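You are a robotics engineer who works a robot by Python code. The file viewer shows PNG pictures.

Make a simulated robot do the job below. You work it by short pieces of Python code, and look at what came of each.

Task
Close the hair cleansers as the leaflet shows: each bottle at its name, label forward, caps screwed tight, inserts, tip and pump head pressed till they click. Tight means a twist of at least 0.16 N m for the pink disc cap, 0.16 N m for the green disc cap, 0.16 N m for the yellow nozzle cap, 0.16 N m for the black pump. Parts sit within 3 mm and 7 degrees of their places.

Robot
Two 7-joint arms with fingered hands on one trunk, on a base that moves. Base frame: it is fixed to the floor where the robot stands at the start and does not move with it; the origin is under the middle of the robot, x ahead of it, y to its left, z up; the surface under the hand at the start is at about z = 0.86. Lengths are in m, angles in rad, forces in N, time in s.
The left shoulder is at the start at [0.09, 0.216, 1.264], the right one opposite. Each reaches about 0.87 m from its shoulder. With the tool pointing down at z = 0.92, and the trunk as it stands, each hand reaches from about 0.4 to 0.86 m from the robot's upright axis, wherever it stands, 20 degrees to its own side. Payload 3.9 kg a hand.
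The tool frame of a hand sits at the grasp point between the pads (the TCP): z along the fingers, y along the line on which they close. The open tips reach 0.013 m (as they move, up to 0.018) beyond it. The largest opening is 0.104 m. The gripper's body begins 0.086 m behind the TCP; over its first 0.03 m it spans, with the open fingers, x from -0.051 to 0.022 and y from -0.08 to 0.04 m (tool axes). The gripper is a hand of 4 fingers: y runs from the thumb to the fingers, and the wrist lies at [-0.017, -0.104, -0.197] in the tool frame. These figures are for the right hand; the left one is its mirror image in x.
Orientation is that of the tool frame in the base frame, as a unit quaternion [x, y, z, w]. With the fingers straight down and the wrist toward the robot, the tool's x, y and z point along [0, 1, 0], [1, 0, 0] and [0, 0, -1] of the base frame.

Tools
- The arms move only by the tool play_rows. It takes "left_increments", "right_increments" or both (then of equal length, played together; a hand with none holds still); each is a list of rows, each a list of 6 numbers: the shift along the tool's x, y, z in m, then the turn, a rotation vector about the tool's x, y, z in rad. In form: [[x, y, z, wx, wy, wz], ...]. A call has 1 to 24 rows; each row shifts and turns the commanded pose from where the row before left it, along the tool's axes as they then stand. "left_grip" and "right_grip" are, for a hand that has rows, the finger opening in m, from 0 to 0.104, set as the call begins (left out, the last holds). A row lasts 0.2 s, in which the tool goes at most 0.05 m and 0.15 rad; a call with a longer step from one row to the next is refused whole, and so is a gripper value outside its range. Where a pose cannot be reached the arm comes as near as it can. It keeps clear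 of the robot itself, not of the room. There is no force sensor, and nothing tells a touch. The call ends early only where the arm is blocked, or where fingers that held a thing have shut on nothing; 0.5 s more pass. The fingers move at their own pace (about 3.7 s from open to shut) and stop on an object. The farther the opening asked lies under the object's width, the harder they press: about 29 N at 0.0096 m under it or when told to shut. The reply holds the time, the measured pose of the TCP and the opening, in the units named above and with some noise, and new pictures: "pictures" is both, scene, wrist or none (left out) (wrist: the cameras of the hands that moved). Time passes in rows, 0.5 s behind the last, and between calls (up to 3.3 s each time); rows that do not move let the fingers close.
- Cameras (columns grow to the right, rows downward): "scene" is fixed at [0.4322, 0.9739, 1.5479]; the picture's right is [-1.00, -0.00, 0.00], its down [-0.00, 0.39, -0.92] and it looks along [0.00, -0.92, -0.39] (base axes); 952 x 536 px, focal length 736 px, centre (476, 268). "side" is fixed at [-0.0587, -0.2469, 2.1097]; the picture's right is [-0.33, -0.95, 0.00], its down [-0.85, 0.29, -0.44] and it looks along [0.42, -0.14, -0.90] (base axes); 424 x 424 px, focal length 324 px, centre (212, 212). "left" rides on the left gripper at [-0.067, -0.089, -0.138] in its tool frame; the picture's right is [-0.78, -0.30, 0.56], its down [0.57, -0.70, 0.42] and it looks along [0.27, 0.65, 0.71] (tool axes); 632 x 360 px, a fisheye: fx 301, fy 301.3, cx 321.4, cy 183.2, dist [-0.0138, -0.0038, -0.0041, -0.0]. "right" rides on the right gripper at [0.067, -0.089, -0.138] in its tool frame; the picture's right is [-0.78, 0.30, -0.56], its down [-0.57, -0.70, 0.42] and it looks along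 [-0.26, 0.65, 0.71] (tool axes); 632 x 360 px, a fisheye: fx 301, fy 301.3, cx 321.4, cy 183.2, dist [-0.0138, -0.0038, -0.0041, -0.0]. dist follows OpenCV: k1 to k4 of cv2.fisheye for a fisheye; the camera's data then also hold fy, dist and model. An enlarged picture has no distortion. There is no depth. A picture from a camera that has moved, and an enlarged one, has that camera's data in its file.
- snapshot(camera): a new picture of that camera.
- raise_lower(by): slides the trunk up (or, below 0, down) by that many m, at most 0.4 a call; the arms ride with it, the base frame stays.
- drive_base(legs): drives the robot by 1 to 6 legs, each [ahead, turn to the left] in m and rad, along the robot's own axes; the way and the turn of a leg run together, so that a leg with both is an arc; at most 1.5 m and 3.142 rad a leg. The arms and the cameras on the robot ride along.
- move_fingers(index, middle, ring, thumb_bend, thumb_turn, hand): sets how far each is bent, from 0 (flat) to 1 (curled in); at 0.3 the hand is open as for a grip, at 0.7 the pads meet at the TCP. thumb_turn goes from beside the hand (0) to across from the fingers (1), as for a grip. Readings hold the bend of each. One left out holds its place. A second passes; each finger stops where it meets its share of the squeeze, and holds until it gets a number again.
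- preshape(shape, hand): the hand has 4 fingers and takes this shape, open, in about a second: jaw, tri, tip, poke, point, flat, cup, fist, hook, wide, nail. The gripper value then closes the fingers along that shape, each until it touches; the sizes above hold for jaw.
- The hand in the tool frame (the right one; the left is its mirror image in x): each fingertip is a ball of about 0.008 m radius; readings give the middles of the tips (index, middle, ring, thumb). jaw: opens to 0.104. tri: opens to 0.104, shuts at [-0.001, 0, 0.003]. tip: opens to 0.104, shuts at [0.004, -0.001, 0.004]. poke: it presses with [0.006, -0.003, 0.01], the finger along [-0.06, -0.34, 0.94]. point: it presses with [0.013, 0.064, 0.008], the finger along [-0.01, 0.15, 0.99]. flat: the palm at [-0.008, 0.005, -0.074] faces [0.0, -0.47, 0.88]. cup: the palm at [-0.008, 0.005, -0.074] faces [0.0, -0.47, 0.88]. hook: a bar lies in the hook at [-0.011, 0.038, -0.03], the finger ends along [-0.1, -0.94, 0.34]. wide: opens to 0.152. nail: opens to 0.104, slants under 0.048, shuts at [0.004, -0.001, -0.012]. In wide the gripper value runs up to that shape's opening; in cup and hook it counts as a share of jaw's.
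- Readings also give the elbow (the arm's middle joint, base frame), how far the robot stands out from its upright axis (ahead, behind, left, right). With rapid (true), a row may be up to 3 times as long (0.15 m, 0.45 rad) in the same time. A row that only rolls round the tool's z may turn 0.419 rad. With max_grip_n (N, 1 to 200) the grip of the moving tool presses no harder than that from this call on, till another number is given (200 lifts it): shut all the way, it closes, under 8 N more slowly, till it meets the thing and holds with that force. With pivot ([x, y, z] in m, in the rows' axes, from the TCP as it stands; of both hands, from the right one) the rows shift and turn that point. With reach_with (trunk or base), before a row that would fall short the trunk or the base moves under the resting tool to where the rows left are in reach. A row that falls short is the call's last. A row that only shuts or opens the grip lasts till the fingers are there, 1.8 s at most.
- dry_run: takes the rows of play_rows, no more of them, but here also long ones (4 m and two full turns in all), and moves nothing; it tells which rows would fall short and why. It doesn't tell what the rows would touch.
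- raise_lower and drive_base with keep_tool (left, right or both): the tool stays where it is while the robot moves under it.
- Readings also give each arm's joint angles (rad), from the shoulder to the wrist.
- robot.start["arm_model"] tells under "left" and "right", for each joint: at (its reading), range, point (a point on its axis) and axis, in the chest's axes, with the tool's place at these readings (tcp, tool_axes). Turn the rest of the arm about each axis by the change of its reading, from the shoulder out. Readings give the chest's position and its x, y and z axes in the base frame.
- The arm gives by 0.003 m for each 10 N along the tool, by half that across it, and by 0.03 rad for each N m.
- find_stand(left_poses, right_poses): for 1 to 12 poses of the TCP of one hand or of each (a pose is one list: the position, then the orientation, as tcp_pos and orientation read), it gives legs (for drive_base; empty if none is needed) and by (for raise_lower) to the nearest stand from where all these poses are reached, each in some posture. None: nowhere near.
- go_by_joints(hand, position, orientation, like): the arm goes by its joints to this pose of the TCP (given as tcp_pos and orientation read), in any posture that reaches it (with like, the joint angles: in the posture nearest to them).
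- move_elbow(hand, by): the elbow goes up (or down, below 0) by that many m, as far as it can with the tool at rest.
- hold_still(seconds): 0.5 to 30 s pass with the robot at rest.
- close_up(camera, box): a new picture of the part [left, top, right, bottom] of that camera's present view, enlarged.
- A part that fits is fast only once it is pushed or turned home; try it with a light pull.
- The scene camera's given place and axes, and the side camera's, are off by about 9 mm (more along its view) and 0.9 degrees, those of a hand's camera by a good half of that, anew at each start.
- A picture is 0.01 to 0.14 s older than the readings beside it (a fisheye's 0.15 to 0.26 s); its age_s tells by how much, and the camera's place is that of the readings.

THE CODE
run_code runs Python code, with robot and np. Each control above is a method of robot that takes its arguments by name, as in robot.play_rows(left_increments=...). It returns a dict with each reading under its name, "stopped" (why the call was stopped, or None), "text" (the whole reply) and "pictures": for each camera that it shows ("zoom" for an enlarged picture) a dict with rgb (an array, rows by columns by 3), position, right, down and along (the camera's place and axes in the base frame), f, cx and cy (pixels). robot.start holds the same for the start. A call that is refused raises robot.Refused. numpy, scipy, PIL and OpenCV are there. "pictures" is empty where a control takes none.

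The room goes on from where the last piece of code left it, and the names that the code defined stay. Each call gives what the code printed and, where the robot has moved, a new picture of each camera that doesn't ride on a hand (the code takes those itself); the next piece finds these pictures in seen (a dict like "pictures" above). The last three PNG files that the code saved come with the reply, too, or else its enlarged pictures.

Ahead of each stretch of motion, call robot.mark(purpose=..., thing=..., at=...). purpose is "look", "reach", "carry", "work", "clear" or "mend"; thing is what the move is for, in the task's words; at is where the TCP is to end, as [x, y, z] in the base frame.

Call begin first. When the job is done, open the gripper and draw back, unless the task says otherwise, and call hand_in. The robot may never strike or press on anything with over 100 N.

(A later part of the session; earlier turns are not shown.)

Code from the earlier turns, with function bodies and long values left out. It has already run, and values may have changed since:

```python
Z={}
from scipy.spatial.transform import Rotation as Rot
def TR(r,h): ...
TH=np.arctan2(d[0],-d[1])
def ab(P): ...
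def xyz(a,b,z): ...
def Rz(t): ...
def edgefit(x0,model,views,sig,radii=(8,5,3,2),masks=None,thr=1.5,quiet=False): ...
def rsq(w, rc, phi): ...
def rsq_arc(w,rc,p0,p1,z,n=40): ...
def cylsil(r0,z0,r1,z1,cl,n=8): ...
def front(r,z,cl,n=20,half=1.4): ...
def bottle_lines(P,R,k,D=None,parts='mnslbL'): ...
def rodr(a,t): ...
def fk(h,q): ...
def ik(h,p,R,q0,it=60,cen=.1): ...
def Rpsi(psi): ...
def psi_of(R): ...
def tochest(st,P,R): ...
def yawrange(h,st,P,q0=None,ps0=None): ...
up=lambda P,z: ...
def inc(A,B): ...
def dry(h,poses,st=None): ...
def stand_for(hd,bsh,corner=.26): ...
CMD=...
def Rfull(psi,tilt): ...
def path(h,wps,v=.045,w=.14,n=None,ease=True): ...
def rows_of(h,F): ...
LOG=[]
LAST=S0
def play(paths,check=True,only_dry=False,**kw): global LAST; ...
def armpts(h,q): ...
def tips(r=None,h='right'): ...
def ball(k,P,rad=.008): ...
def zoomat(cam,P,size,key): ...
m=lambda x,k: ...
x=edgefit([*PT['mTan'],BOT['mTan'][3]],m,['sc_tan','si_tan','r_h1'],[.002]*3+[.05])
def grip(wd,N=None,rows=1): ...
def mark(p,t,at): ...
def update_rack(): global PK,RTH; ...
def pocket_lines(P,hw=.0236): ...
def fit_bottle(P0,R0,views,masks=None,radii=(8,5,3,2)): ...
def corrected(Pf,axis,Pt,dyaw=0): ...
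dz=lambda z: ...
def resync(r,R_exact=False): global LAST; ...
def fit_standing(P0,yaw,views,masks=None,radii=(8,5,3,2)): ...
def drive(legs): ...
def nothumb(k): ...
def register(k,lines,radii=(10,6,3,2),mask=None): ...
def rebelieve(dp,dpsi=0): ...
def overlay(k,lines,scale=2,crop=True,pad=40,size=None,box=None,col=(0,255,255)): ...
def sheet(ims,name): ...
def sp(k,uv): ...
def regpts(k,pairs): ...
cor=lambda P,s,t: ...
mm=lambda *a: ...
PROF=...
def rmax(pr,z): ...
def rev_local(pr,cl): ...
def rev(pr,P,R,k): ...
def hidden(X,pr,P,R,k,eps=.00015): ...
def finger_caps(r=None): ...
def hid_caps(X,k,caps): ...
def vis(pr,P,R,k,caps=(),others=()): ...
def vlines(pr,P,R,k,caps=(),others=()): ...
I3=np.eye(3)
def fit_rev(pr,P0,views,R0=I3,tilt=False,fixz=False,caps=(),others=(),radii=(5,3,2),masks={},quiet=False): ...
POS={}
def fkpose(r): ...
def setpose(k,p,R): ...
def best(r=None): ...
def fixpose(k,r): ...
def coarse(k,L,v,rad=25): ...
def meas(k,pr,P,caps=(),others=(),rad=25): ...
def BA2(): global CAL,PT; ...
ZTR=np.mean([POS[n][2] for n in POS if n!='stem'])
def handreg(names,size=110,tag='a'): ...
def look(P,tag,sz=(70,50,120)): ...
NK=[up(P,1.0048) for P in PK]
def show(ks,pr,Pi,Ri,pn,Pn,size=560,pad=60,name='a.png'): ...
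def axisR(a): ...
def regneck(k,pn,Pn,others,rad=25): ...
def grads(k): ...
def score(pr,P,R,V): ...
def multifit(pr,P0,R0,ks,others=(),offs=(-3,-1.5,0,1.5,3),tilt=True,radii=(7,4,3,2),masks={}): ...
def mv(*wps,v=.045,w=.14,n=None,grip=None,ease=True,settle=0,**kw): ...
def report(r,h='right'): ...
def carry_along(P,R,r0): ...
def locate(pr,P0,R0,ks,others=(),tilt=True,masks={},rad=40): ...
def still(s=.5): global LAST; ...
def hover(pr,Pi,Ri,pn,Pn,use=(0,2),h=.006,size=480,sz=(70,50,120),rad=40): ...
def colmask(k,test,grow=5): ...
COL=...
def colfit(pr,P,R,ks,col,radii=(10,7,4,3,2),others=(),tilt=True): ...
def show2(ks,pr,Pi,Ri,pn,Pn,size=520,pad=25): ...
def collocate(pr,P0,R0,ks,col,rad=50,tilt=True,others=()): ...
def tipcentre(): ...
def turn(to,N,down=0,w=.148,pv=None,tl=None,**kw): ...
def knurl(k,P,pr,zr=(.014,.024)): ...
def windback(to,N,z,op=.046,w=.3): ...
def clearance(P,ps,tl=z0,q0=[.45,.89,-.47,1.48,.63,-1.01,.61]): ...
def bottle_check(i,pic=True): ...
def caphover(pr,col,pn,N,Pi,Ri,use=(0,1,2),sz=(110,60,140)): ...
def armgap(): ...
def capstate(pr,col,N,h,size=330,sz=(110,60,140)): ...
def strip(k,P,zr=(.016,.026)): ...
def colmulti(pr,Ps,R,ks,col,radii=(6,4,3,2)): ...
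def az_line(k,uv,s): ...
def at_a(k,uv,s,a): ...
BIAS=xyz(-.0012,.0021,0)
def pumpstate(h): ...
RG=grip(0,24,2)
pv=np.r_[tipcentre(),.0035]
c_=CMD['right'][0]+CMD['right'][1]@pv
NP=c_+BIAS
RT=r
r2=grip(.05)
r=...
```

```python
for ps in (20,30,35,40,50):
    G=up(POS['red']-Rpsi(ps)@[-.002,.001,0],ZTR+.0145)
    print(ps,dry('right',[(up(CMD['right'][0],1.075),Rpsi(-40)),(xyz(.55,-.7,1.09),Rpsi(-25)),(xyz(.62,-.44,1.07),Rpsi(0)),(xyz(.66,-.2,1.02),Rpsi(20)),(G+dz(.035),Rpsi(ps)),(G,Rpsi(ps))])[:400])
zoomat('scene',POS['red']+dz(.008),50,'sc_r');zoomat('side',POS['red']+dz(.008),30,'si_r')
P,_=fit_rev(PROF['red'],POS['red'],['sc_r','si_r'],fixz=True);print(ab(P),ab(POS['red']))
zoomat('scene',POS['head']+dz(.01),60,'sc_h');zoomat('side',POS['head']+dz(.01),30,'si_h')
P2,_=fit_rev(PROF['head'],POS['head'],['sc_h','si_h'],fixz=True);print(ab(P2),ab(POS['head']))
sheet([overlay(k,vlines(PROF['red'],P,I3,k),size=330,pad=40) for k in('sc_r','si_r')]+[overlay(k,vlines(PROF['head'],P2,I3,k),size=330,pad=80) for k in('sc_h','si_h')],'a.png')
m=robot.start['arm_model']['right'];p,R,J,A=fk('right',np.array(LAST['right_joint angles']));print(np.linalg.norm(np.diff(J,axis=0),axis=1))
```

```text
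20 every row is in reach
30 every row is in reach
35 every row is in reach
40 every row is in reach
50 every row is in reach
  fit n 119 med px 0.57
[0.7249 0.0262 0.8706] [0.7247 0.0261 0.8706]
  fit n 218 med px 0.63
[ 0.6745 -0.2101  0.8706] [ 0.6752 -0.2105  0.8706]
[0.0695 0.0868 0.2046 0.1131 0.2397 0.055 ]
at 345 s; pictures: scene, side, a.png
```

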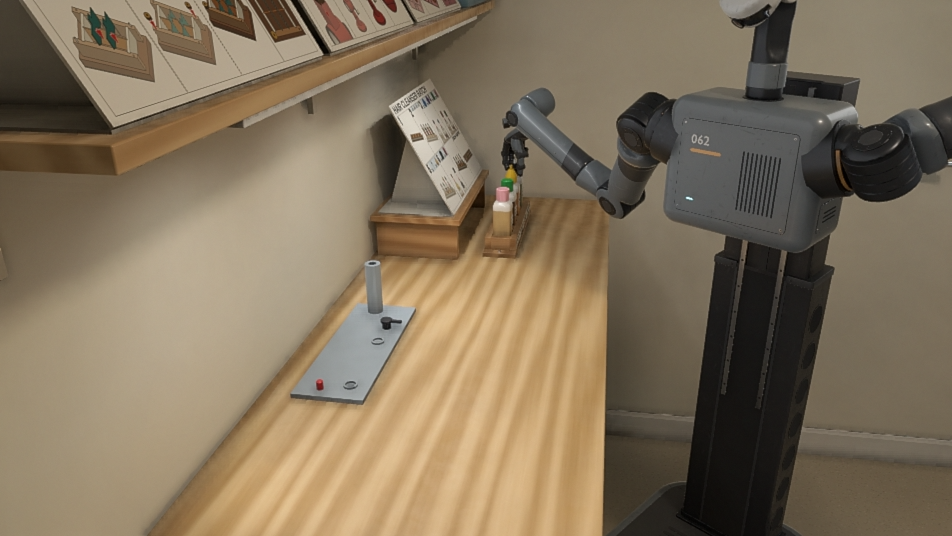

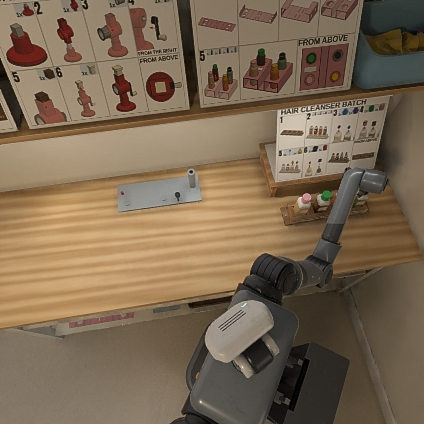

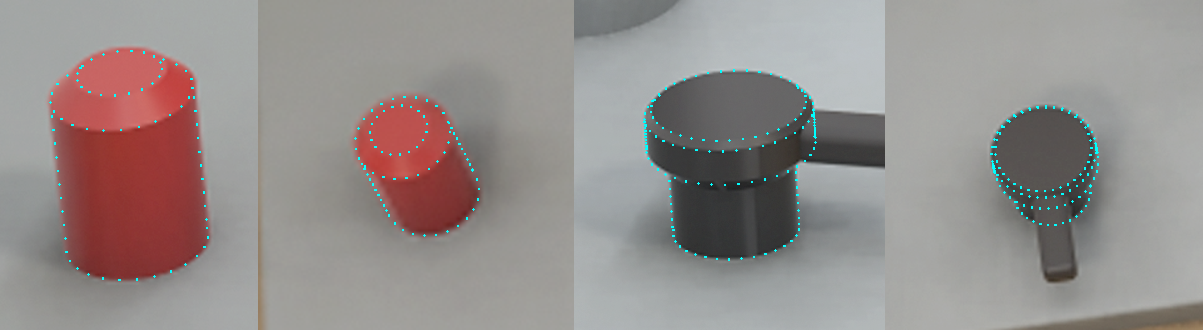

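```python
RP=np.array([-.0018,.001,.0036])
G=up(POS['red']-Rpsi(35)@RP,ZTR+.0145)
mark('reach','red tip',G)
wps=[(up(CMD['right'][0],1.05),-54),(xyz(.513,-.915,1.078),-48),(xyz(.55,-.7,1.085),-25),(xyz(.62,-.44,1.065),0),(xyz(.668,-.19,1.01),20),(G+dz(.028),35)]
F=path('right',wps,.048,.145);print(len(F));print(np.c_[np.array([ab(f[:3]) for f in F]),F[:,3]].round(3))
mv(*wps,v=.048,w=.145,only_dry=True)
```

```text
24
[[  0.51   -0.941   1.029 -56.767]
 [  0.511  -0.928   1.072 -50.201]
 [  0.517  -0.883   1.081 -43.282]
 [  0.525  -0.837   1.083 -37.972]
 [  0.532  -0.791   1.084 -33.484]
 [  0.541  -0.744   1.085 -29.256]
 [  0.55   -0.698   1.085 -24.842]
 [  0.561  -0.653   1.084 -20.234]
 [  0.574  -0.608   1.082 -15.729]
 [  0.587  -0.563   1.078 -11.338]
 [  0.6    -0.518   1.074  -7.068]
 [  0.612  -0.473   1.069  -2.926]
 [  0.623  -0.428   1.063   1.077]
 [  0.632  -0.382   1.057   4.938]
 [  0.64   -0.337   1.048   8.661]
 [  0.648  -0.292   1.038  12.252]
 [  0.656  -0.247   1.026  15.717]
 [  0.665  -0.203   1.014  19.06 ]
 [  0.675  -0.159   1.     22.279]
 [  0.685  -0.116   0.984  25.36 ]
 [  0.696  -0.074   0.966  28.296]
 [  0.706  -0.033   0.946  31.087]
 [  0.717   0.007   0.924  33.732]
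 [  0.723   0.027   0.913  35.   ]]
24 rows every row is in reach
at 345 s; pictures: scene, side
```

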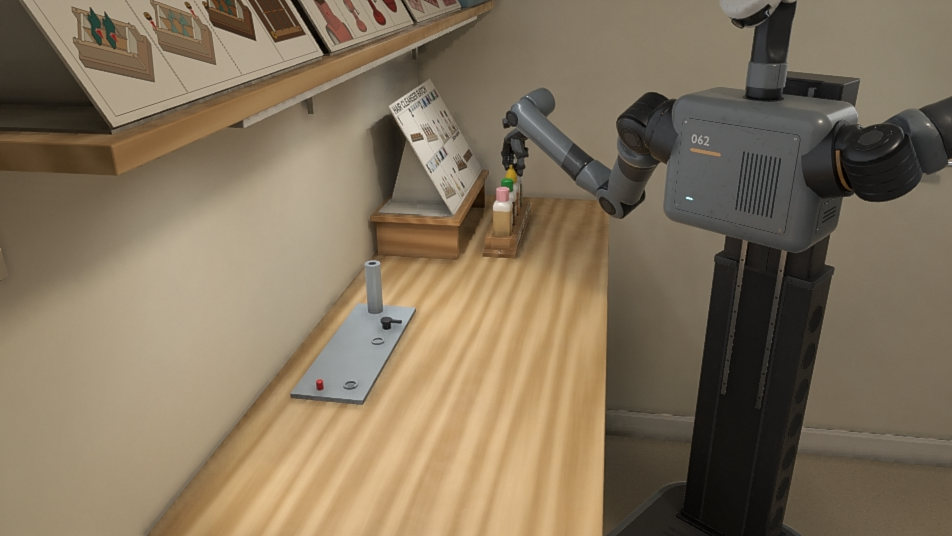

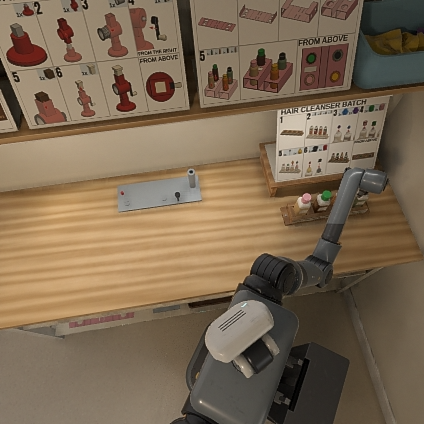

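```python
mv(*wps,v=.048,w=.145,grip=.044)
still()
T,ims=handreg(['red','ring2'])
print('true-cmd',ab(T-CMD['right'][0])*1000)
zoomat('scene',POS['red']+dz(.025),130,'sc_a');zoomat('side',POS['red']+dz(.025),60,'si_a')
tp=tips()+T-TR(LAST,'right')[0]
sheet(ims+[overlay(k,[ball(k,tp[i]) for i in(0,1,3)]+vlines(PROF['red'],POS['red'],I3,k),size=420,pad=40) for k in('sc_a','si_a')],'a.png')
```

```text
t=350.1 stop=None ab=[0.7207 0.028  0.9138] psi=35.3 err=[-2.2  1.   0.7] rot=[-0.2 -1.8 -4.5] grip=0.0442 elbow=[ 0.41 -0.3   1.09] q=[ 0.8   0.48 -0.21  0.9   0.29 -1.06  0.48]
t=350.6 stop=None ab=[0.7211 0.0274 0.9134] psi=35.1 err=[-1.8  0.4  0.3] rot=[-3.   0.1 -2.4] grip=0.0442 elbow=[ 0.41 -0.3   1.09] q=[ 0.79  0.48 -0.21  0.9   0.29 -1.06  0.48]
shift [-2.9168  0.8019  0.4009] res [np.float64(2.24), np.float64(2.38)]
true-cmd [-4.7237  1.2067  0.7503]
at 351 s; pictures: scene, side, a.png
```

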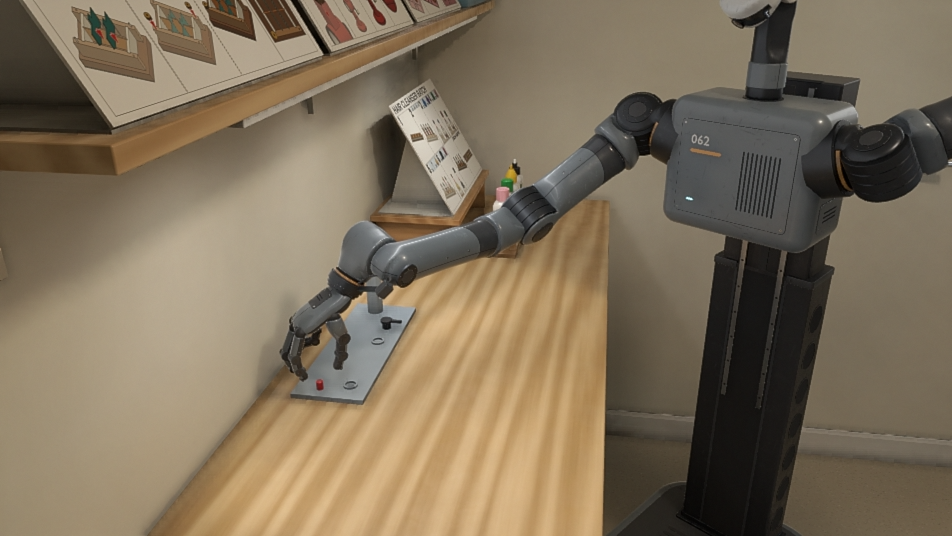

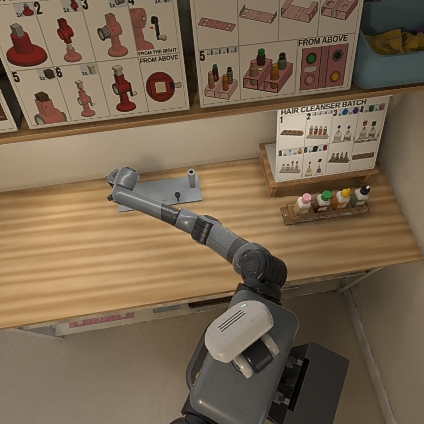

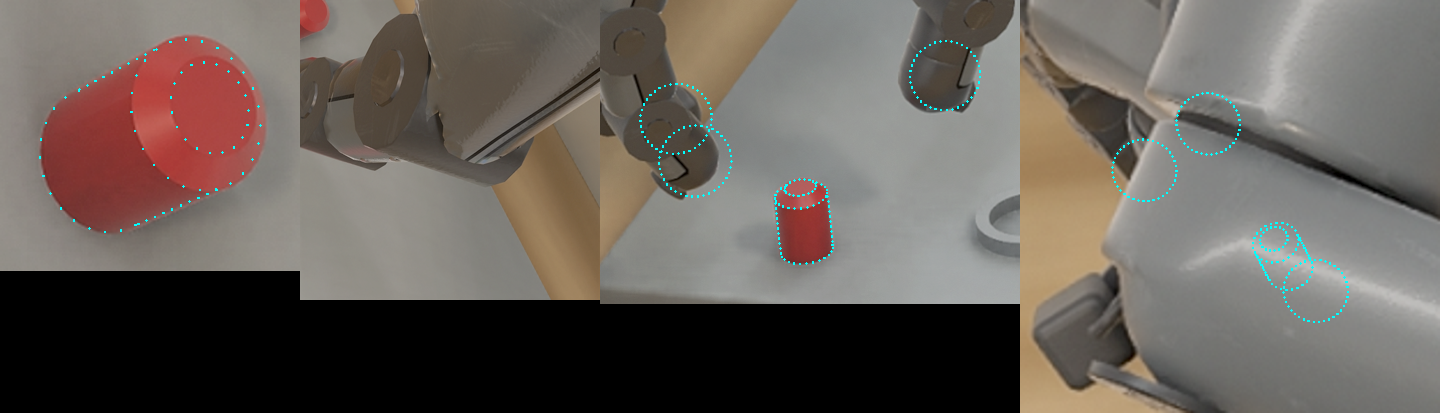

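```python
T,ims=handreg(['red'])
print('true-cmd',ab(T-CMD['right'][0])*1000)
tp=tips()+T-TR(LAST,'right')[0]
k='r_ared';Z[k]['position']=Z[k]['position']+T-best()[0]
zoomat('scene',POS['red']+dz(.008),50,'sc_r')
def prf(x): return np.array([[x[3],0],[x[3],x[4]],[x[5],x[6]]])
x=edgefit([*POS['red'],.006,.015,.0036,.017],lambda x,k:rev(prf(x),np.array(x[:3]),I3,k),['sc_r','si_r',k],[.003]*3+[.002]*4,radii=(8,5,3,2))
print(ab(x[:3]),x[3:]*1000)
sheet([overlay(k,vlines(prf(x),x[:3],I3,k),size=300,pad=25) for k in('sc_r','si_r',k)]+[overlay(k,[ball(k,tp[i]) for i in(0,1,3)]+vlines(PROF['red'],POS['red'],I3,k),size=520,pad=40) for k in('sc_a',)],'a.png')
```

```text
shift [0.0468 0.332  0.0188] res [np.float64(0.02)]
true-cmd [-1.7602  0.7368  0.3682]
Traceback (most recent call last):
  File "code123", line 7, in <module>
    x=edgefit([*POS['red'],.006,.015,.0036,.017],lambda x,k:rev(prf(x),np.array(x[:3]),I3,k),['sc_r','si_r',k],[.003]*3+[.002]*4,radii=(8,5,3,2))
  File "code13", line 37, in edgefit
    s_=least_squares(f,x,loss='cauchy',f_scale=max(1,Rr/3),x_scale=sig,max_nfev=25);x=s_.x
  File "code13", line 36, in f
    return np.concatenate([(((pts(x,k)[0]-T[k][0])*T[k][1]).sum(1))[T[k][2]]/.6 for k in views]+[(x-x0)/sig])
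                              ~~~~~~~~~~~^~~~~~~~
ValueError: operands could not be broadcast together with shapes (126,2) (92,2)
at 351 s; pictures: 818_zoom.png, 819_zoom.png
```

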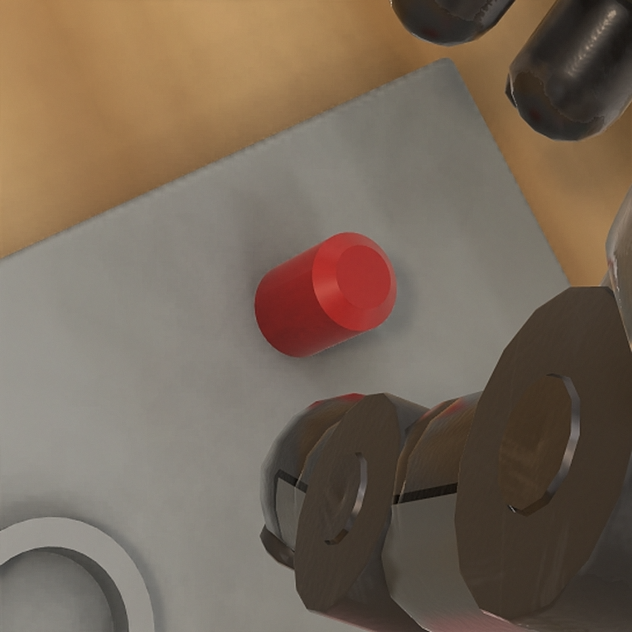

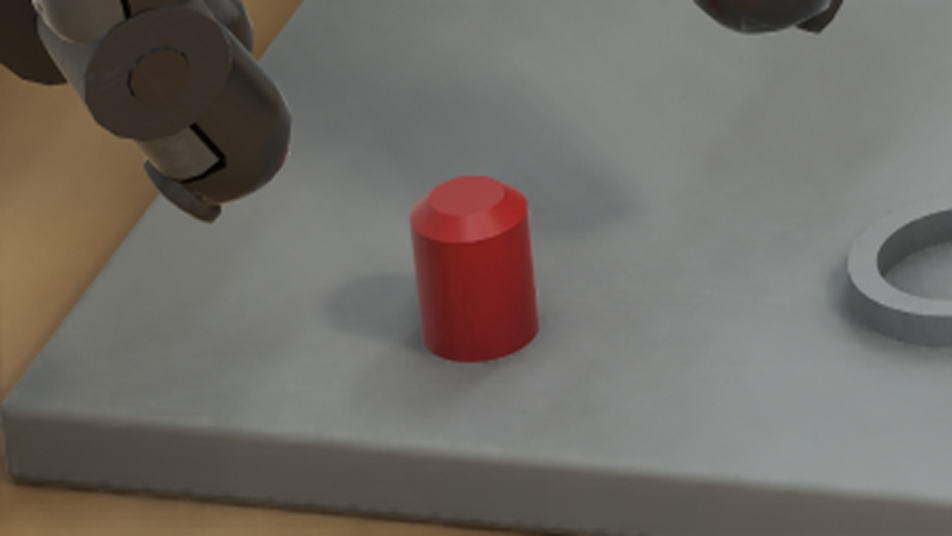

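```python
PROF['red']=np.array([[.0061,0],[.0061,.0148],[.0038,.0173]])
rebelieve(xyz(-.001,.0005,0))
G=up(POS['red']-Rpsi(35)@RP,ZTR+.015)
mark('reach','red tip',G)
mv((G,35),n=4,grip=.024,settle=1)
still()
T,ims=handreg(['red'])
print('true-cmd',ab(T-CMD['right'][0])*1000,'red in tool',best()[1].T@(POS['red']-T)*1000)
zoomat('scene',POS['red']+dz(.012),80,'sc_a')
tp=tips()+T-TR(LAST,'right')[0];print(LAST['right_fingertips'])
sheet(ims+[overlay(k,[ball(k,tp[i]) for i in(0,1,3)]+vlines(PROF['red'],POS['red'],I3,k),size=520,pad=40) for k in('sc_a',)],'a.png')
```

```text
t=352.0 stop=None ab=[0.7218 0.0272 0.8858] psi=35.1 err=[-1.1  0.2  0.3] rot=[-3.   0.8 -1.8] grip=0.0237 elbow=[ 0.4  -0.29  1.09] q=[ 0.8   0.46 -0.22  0.82  0.29 -0.98  0.48]
t=352.5 stop=None ab=[0.7219 0.0271 0.8858] psi=35.1 err=[-1.   0.1  0.3] rot=[-3.   0.8 -1.7] grip=0.0245 elbow=[ 0.4  -0.29  1.09] q=[ 0.8   0.46 -0.22  0.82  0.29 -0.98  0.48]
shift [-0.3033  0.7187 -0.2941] res [np.float64(0.05)]
true-cmd [-1.2714  0.8306 -0.0177] red in tool [-3.2237  1.5146 14.9845]
[[0.0094, 0.0202, 0.0039], [-0.0108, 0.0204, 0.004], [-0.0302, -0.0075, -0.0534], [0.0004, -0.0208, 0.0024]]
at 352 s; pictures: scene, side, a.png
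```

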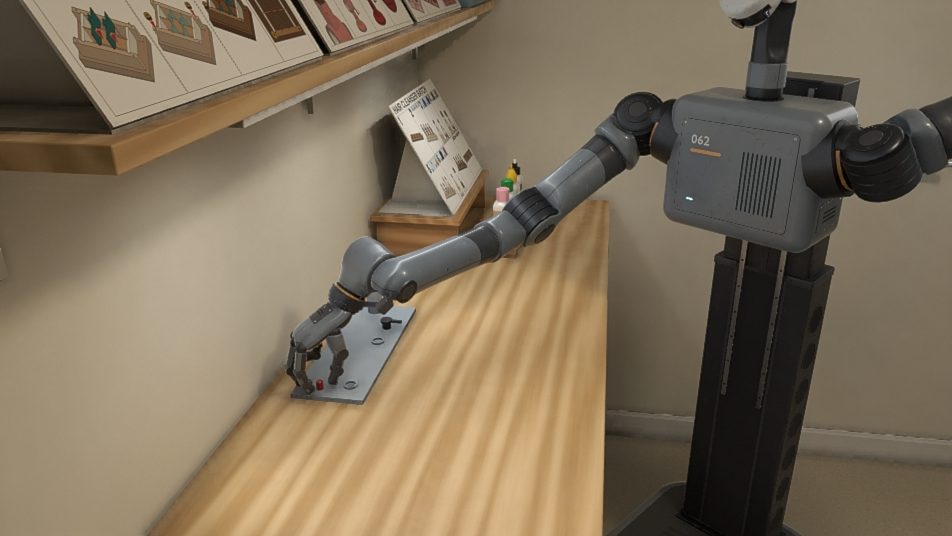

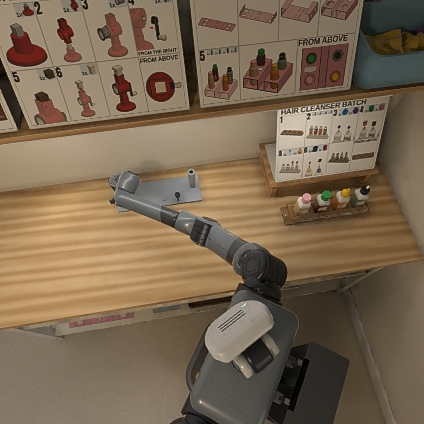

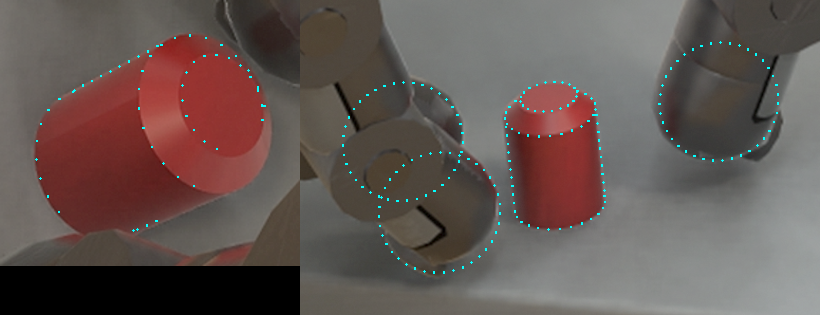

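```python
p,R=CMD['right'];G2=p+R@[-.002,.0005,0]
F=np.array([np.r_[G2,35,0,0,0]]*3)
r=play({'right':F},right_grip=0.,max_grip_n=7)
still()
print(LAST['right_fingertips'],tipcentre())
ks=['sc_a','r_a'];zoomat('scene',POS['red']+dz(.012),80,'sc_a');zoomat('right',POS['red']+dz(.009),100,'r_a')
sheet([overlay(k,vlines(PROF['red'],POS['red'],I3,k),size=520,pad=110) for k in ks],'a.png')
```

```text
t=353.5 stop=None ab=[0.7242 0.0259 0.8858] psi=35.2 err=[-0.3  0.3  0.2] rot=[-3.2  1.3 -3.1] grip=0.0027 elbow=[ 0.4  -0.3   1.09] q=[ 0.8   0.46 -0.22  0.81  0.29 -0.98  0.48]
t=354.0 stop=None ab=[0.7241 0.026  0.8856] psi=35.2 err=[-0.4  0.3  0.1] rot=[-3.2  1.3 -3.1] grip=0.0028 elbow=[ 0.4  -0.3   1.09] q=[ 0.8   0.46 -0.22  0.81  0.29 -0.98  0.48]
[[0.0077, 0.0099, 0.0036], [-0.0108, 0.0075, 0.0039], [-0.0291, -0.007, -0.057], [0.0, -0.0113, 0.0032]] [-0.0005  0.0009]
at 354 s; pictures: scene, side, a.png
```

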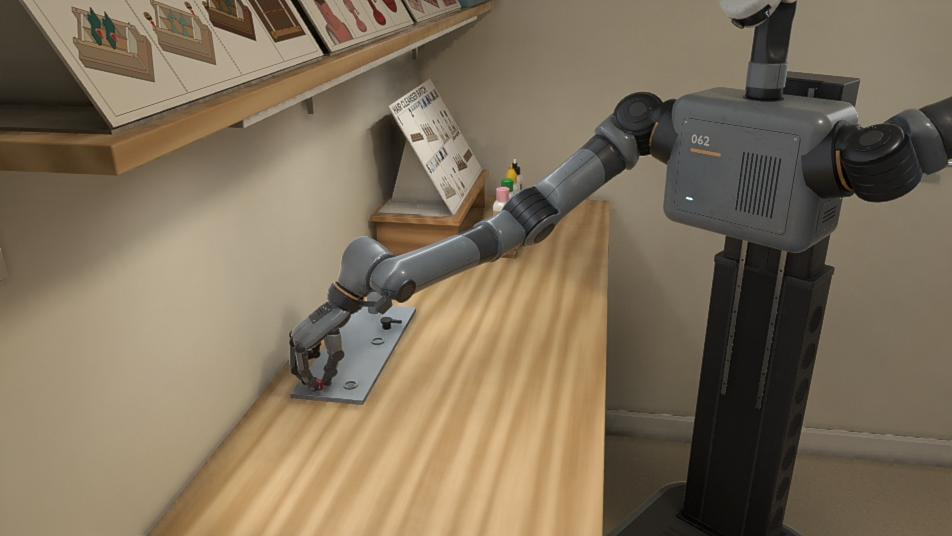

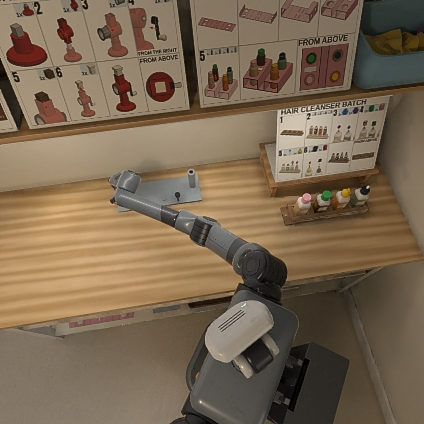

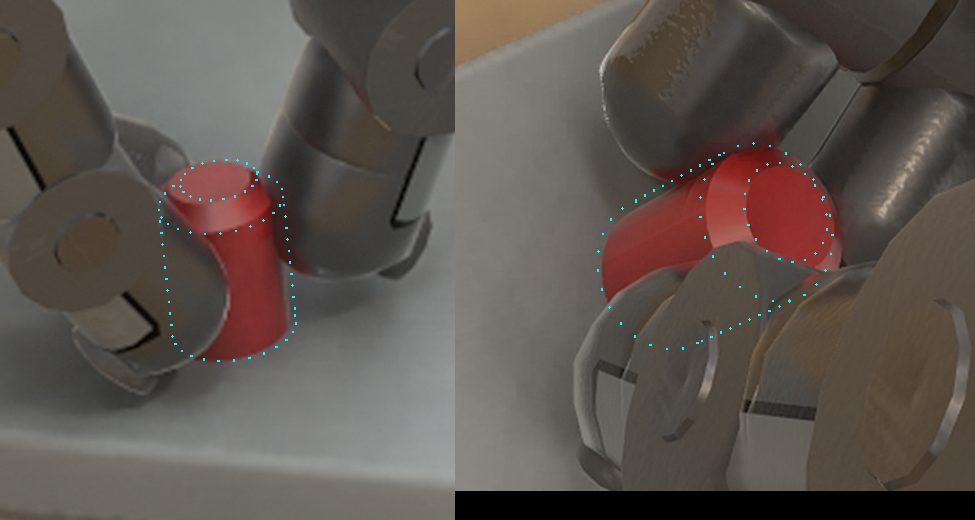

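```python
RGRIP=LAST
RIN=np.array([-.001,.0012,.015])   # bottom centre of the tip in the tool
YB=up(xyz(.5087,-.8597,0),NK[2][2]-.0127)
H=YB+dz(.047+.007)-BIAS-Rpsi(0)@RIN
mark('carry','red tip',H-dz(.017))
wps=[(CMD['right'][0]+dz(.025),35),(xyz(.712,-.01,.94),33),(xyz(.668,-.19,1.02),24),(xyz(.615,-.44,1.07),12),(xyz(.55,-.7,1.082),3),(H+xyz(.006,.03,.008),0),(H,0)]
F=path('right',wps,.047,.14);print(len(F));print(np.c_[np.array([ab(f[:3]) for f in F]),F[:,3]].round(3))
mv(*wps,v=.047)
still()
print(LAST['right_fingertips'])
p,R=best();Pi=p+BIAS+R@RIN
ks=look(YB+dz(.052),'n',(80,50,130));Z['r_n']['position']=Z['r_n']['position']+BIAS
show(ks,PROF['red'],Pi,I3,PROF['yel'],YB,size=480)
```

```text
22
[[ 0.724  0.026  0.909 35.   ]
 [ 0.713 -0.006  0.938 33.226]
 [ 0.702 -0.045  0.96  31.183]
 [ 0.692 -0.085  0.981 29.145]
 [ 0.682 -0.127  0.999 27.091]
 [ 0.673 -0.169  1.014 25.004]
 [ 0.663 -0.213  1.026 22.859]
 [ 0.653 -0.257  1.038 20.644]
 [ 0.644 -0.301  1.048 18.411]
 [ 0.635 -0.346  1.058 16.216]
 [ 0.626 -0.391  1.065 14.116]
 [ 0.616 -0.436  1.07  12.175]
 [ 0.605 -0.481  1.073 10.384]
 [ 0.595 -0.526  1.076  8.67 ]
 [ 0.583 -0.571  1.078  7.045]
 [ 0.572 -0.616  1.08   5.524]
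 [ 0.56  -0.66   1.082  4.122]
 [ 0.549 -0.705  1.082  2.852]
 [ 0.536 -0.75   1.08   1.509]
 [ 0.524 -0.794  1.074  0.374]
 [ 0.513 -0.839  1.067  0.   ]
 [ 0.509 -0.861  1.061  0.   ]]
t=358.9 stop=None ab=[ 0.5093 -0.8616  1.0624] psi=0.0 err=[ 0.6 -0.8  1.5] rot=[ 0.4 -3.  -0.3] grip=0.0049 elbow=[ 0.17 -0.69  1.08] q=[-0.75  0.45  1.71  1.8   1.1  -1.63 -0.33]
t=359.4 stop=None ab=[ 0.5098 -0.8611  1.0619] psi=0.0 err=[ 1.1 -0.3  1. ] rot=[ 0.7 -4.3 -0. ] grip=0.0049 elbow=[ 0.17 -0.69  1.08] q=[-0.75  0.44  1.71  1.81  1.09 -1.63 -0.32]
[[0.0077, 0.0099, 0.0036], [-0.0107, 0.0076, 0.0035], [-0.0288, -0.0045, -0.0641], [-0.0003, -0.0106, 0.002]]
at 359 s; pictures: scene, side, a.png
```

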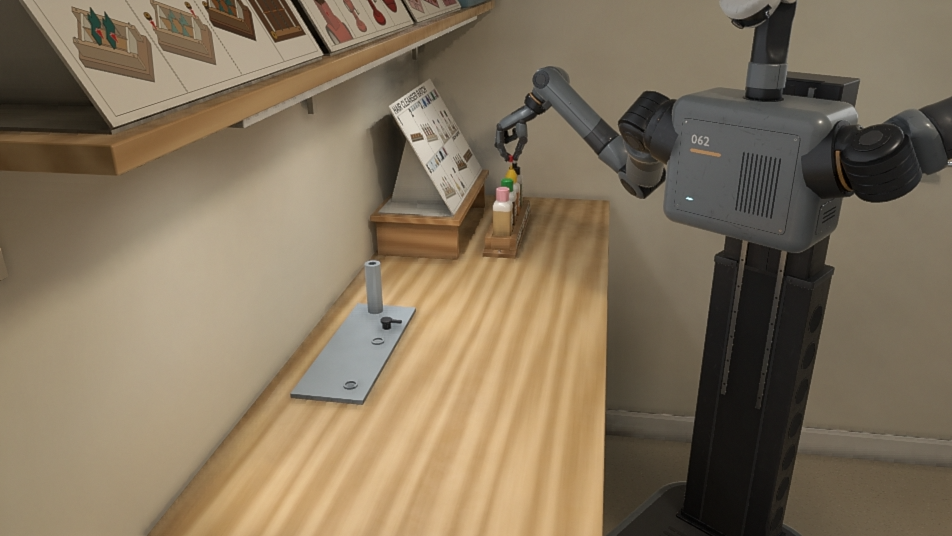

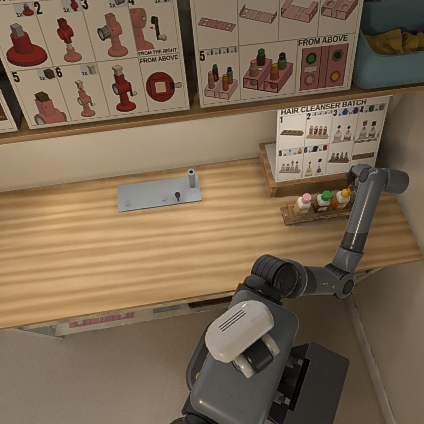

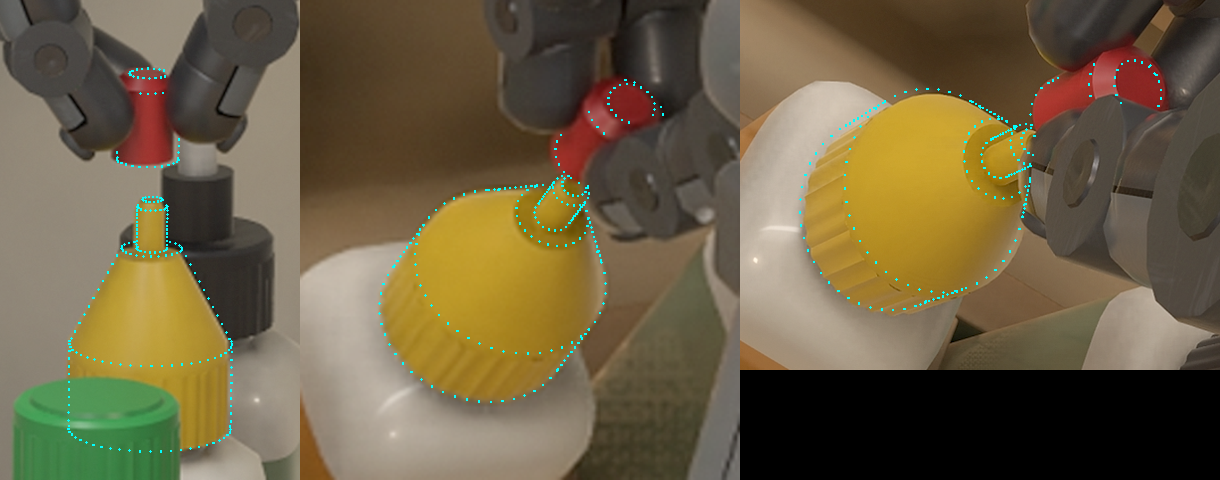

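```python
Y,_=colfit(PROF['yel'],YB,I3,ks[:2],'yel',radii=(6,4,3,2),tilt=False);print('yel',ab(Y),ab(Y-YB)*1000)
Yh,_=fit_rev(PROF['yel'],Y,['r_n'],fixz=True,radii=(12,8,5,3,2),caps=finger_caps(),masks={'r_n':colmask('r_n',COL['yel'],9)});print('cam shift',ab(Y-Yh)*1000)
Z['r_n']['position']=Z['r_n']['position']+Y-Yh
for use in([0,1],[0,2],[1,2],[0,1,2]):
  for tl in (False,True):
    kk=[ks[i] for i in use]
    P,R_=fit_rev(PROF['red'],Pi,kk,I3,tilt=tl,caps=[(a,b,r_*.9) for a,b,r_ in [(a+BIAS,b+BIAS,c) for a,b,c in finger_caps()]],radii=(8,5,3,2),masks={k:colmask(k,COL['red'],7) for k in kk},quiet=True)
    print(use,tl,'offset',ab(P-Y-dz(.047))*1000,'tilt',np.degrees(ab(R_[:,2]))[:2])
sheet([overlay(k,vlines(PROF['red'],P,R_,k)+vlines(PROF['yel'][2:],Y,I3,k),size=560,pad=30) for k in ks],'a.png')
```

```text
fit n 255 med px 0.57
yel [ 0.5092 -0.8605  0.9906] [ 0.4955 -0.7642 -1.2684]
  fit n 90 med px 0.45
cam shift [0.8515 0.0568 0.    ]
[0, 1] False offset [1.101  1.2775 9.7454] tilt [0. 0.]
[0, 1] True offset [1.5937 1.3047 9.9583] tilt [-2.5064  0.3517]
[0, 2] False offset [1.884  0.6301 9.7941] tilt [0. 0.]
[0, 2] True offset [1.6589 0.6564 9.7967] tilt [ 1.2281 -0.0882]
[1, 2] False offset [-0.9922  2.6719 14.0874] tilt [0. 0.]
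[1, 2] True offset [ 1.2476  1.1541 11.1723] tilt [-5.4949  0.1476]
[0, 1, 2] False offset [1.6251 0.817  9.8441] tilt [0. 0.]
[0, 1, 2] True offset [1.7729 0.673  9.7518] tilt [-1.9781 -0.5386]
at 359 s; pictures: a.png
```

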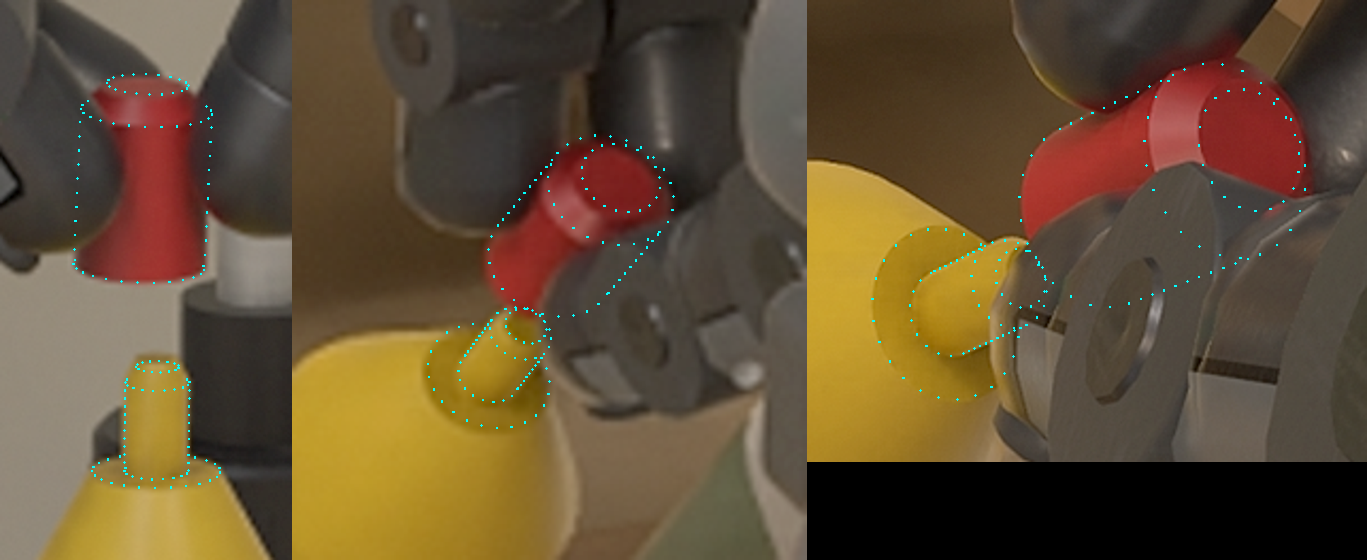

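```python
PROF['yel']=np.array([[.0162,0],[.0162,.0175],[.006,.037],[.003,.037],[.003,.0462],[.002,.0477]])
def redstate(Pi,size=560):
    global Y
    ks=look(Y+dz(.048),'n',(80,50,130));Z['r_n']['position']=Z['r_n']['position']+BIAS
    caps=[(a+BIAS,b+BIAS,c*.9) for a,b,c in finger_caps()]
    Y1,_=fit_rev(PROF['yel'],Y,ks[:2],radii=(6,4,3,2),caps=caps,others=[(PROF['red'],Pi,I3)],masks={k:colmask(k,COL['yel'],7) for k in ks[:2]},quiet=True);print('yel moved',ab(Y1-Y)*1000)
    Yh,_=fit_rev(PROF['yel'],Y1,['r_n'],fixz=True,radii=(12,8,5,3,2),caps=caps,others=[(PROF['red'],Pi,I3)],masks={'r_n':colmask('r_n',COL['yel'],9)},quiet=True);print('cam shift',ab(Y1-Yh)*1000)
    Z['r_n']['position']=Z['r_n']['position']+Y1-Yh
    for use,tl in(([0,1],False),([0,1,2],False),([0,1,2],True)):
        kk=[ks[i] for i in use]
        P,R_=fit_rev(PROF['red'],Pi,kk,I3,tilt=tl,caps=caps,radii=(8,5,3,2),masks={k:colmask(k,COL['red'],7) for k in kk},quiet=True)
        print(use,tl,'from seat',ab(P-Y1-dz(.037))*1000,'tilt',np.degrees(ab(R_[:,2]))[:2])
    sheet([overlay(k,vlines(PROF['red'],P,R_,k)+vlines(PROF['yel'][2:],Y1,I3,k),size=size,pad=50) for k in ks],'a.png');return P,R_
r0=LAST;Pr=P
H2=CMD['right'][0]+xyz(-.0015,-.0008,-.0075)
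mv((H2,0),n=2,settle=1)
still()
Pr,Rr=redstate(carry_along(Pr,I3,r0)[0])
```

```text
t=360.3 stop=None ab=[ 0.509  -0.862   1.0538] psi=-0.0 err=[ 1.8 -0.4  0.4] rot=[ 0.8 -5.   0.1] grip=0.0049 elbow=[ 0.17 -0.68  1.07] q=[-0.75  0.43  1.7   1.8   1.09 -1.62 -0.34]
t=360.8 stop=None ab=[ 0.509  -0.8619  1.0541] psi=0.0 err=[ 1.8 -0.3  0.7] rot=[ 0.6 -5.3 -0.2] grip=0.0049 elbow=[ 0.17 -0.68  1.07] q=[-0.75  0.43  1.7   1.81  1.09 -1.62 -0.34]
yel moved [-0.0248  0.1459 -0.2049]
cam shift [-0.3923  0.7926  0.    ]
[0, 1] False from seat [-0.3078  0.4185 12.0614] tilt [0. 0.]
[0, 1, 2] False from seat [-0.1753  0.3996 12.0908] tilt [0. 0.]
[0, 1, 2] True from seat [-0.1949  0.3383 12.0312] tilt [ 1.058  -0.1434]
at 361 s; pictures: scene, side, a.png
```

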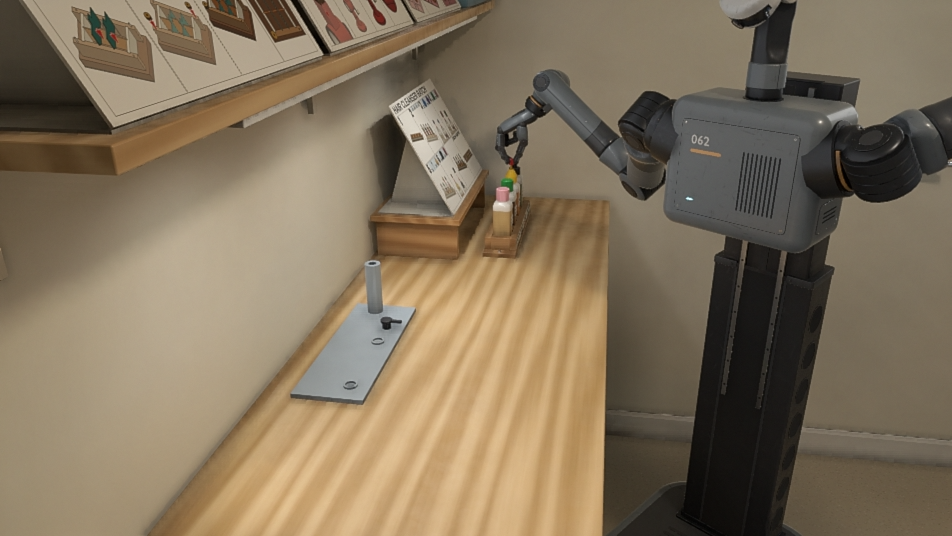

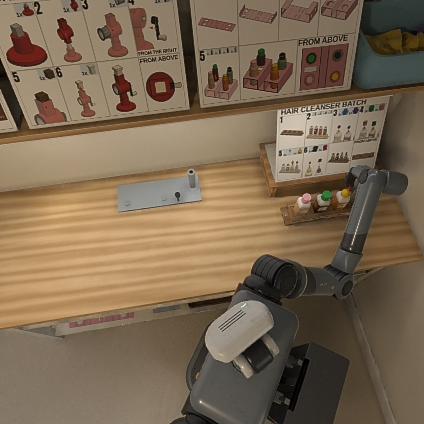

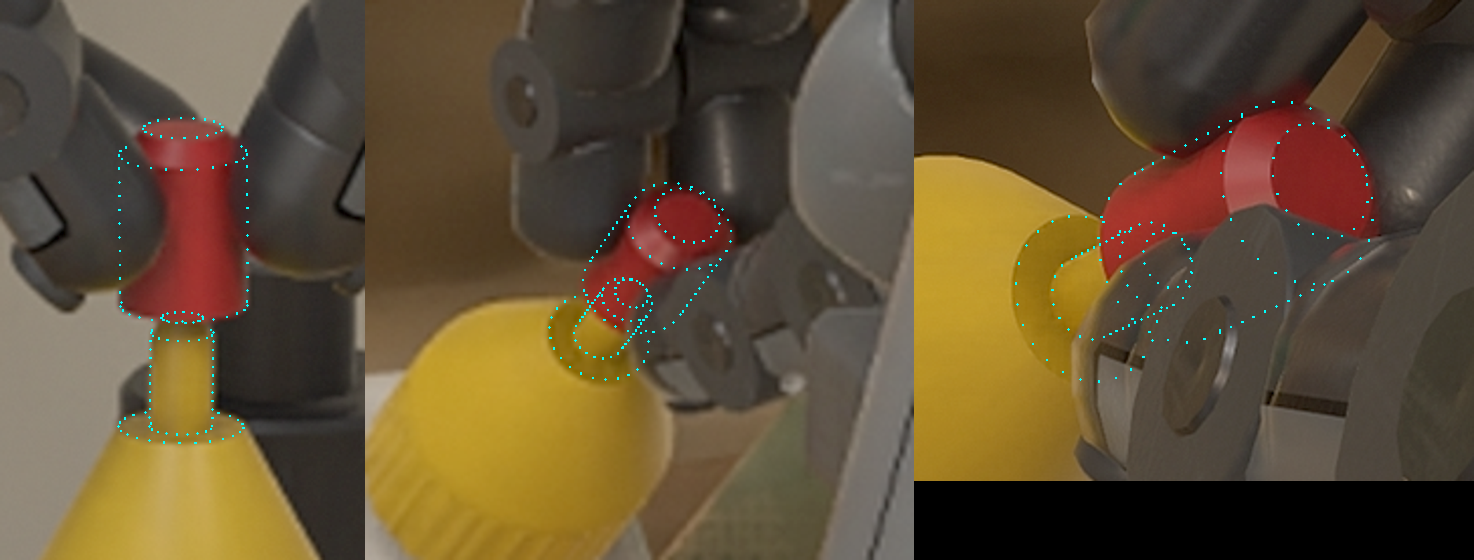

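```python
r0=LAST
H3=CMD['right'][0]+xyz(.0001,-.0003,-.012)
mv((H3,0),n=4,ease=False,settle=1)
still()
print(LAST['right_fingertips'])
Pr,Rr=redstate(carry_along(Pr,I3,r0)[0])
```

```text
t=362.1 stop=None ab=[ 0.5081 -0.8618  1.045 ] psi=-0.0 err=[0.8 0.1 3.6] rot=[-3.  -1.8  0.6] grip=0.0054 elbow=[ 0.17 -0.68  1.06] q=[-0.74  0.42  1.7   1.8   1.08 -1.6  -0.35]
t=362.6 stop=None ab=[ 0.5081 -0.8617  1.045 ] psi=0.0 err=[0.8 0.2 3.6] rot=[-3.  -1.9 -0.8] grip=0.0054 elbow=[ 0.17 -0.68  1.06] q=[-0.74  0.42  1.7   1.8   1.08 -1.6  -0.35]
[[0.0077, 0.0099, 0.0036], [-0.0107, 0.0076, 0.0035], [-0.0288, -0.0045, -0.0641], [-0.0009, -0.01, 0.0018]]
yel moved [ 0.1439 -0.277  -0.4242]
cam shift [0.7428 0.0026 0.    ]
[0, 1] False from seat [ 0.4213 -0.9077  1.6696] tilt [0. 0.]
[0, 1, 2] False from seat [ 0.6699 -0.2638  2.4519] tilt [0. 0.]
[0, 1, 2] True from seat [ 1.2725 -0.5451  1.8815] tilt [-1.6804  0.0965]
at 363 s; pictures: scene, side, a.png
```

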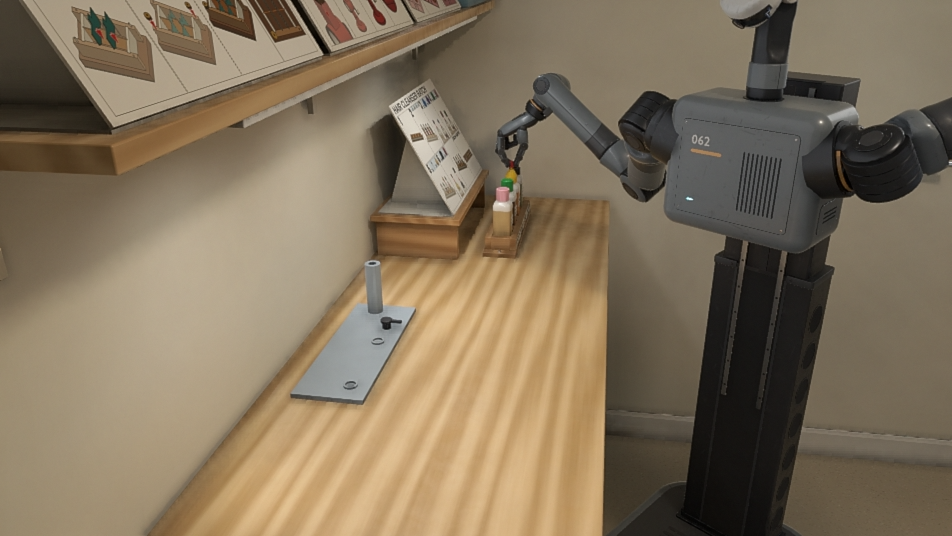

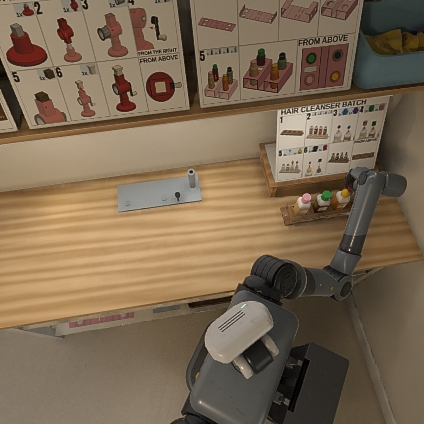

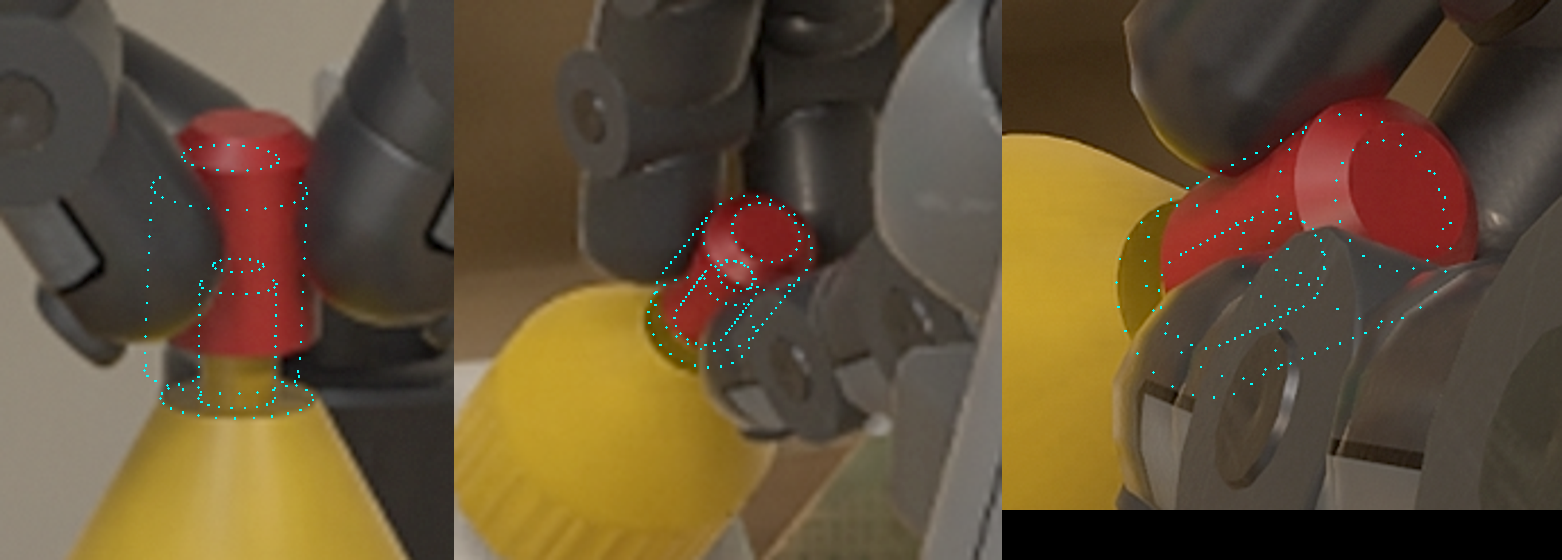

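```python
Pr,Rr=redstate(Y+dz(.037+.0045))
r0=LAST
H4=CMD['right'][0]+xyz(0,0,-.0035)
mark('work','red tip',H4)
p=CMD['right'][0]
play({'right':np.array([np.r_[p+(H4-p)*s,0,0,0,0] for s in(0,0,.33,.67,1,1)])},right_grip=0.,max_grip_n=18)
still()
print(LAST['right_fingertips'])
Pr,Rr=redstate(carry_along(Pr,I3,r0)[0])
```

```text
yel moved [ 0.1338 -0.2555 -0.4233]
cam shift [ 0.7842 -0.0154  0.    ]
[0, 1] False from seat [-0.5765  1.0172  5.2593] tilt [0. 0.]
[0, 1, 2] False from seat [-0.122   0.661   5.1676] tilt [0. 0.]
[0, 1, 2] True from seat [ 0.1889 -0.0051  5.1446] tilt [-0.7117  1.9095]
t=363.9 stop=None ab=[ 0.5072 -0.8623  1.0428] psi=0.1 err=[-0.1 -0.4  4.9] rot=[-4.8 -2.8 -1.1] grip=0.0028 elbow=[ 0.17 -0.68  1.07] q=[-0.74  0.41  1.69  1.8   1.08 -1.6  -0.35]
t=364.4 stop=None ab=[ 0.5076 -0.8621  1.0432] psi=0.1 err=[ 0.3 -0.2  5.3] rot=[-6.  -2.7 -1.2] grip=0.0028 elbow=[ 0.17 -0.68  1.07] q=[-0.74  0.41  1.69  1.8   1.08 -1.6  -0.35]
[[0.0082, 0.0084, 0.0041], [-0.0114, 0.0069, 0.003], [-0.0288, -0.0045, -0.0641], [-0.0003, -0.0092, 0.0024]]
yel moved [ 0.183  -0.3023 -0.4408]
cam shift [ 1.5567 -0.168   0.    ]
[0, 1] False from seat [0.1778 1.0853 4.262 ] tilt [0. 0.]
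[0, 1, 2] False from seat [ 0.6528 -0.3559  3.8577] tilt [0. 0.]
[0, 1, 2] True from seat [-0.5824 -0.3494  3.9262] tilt [5.7295 0.4963]
at 364 s; pictures: scene, side, a.png
```

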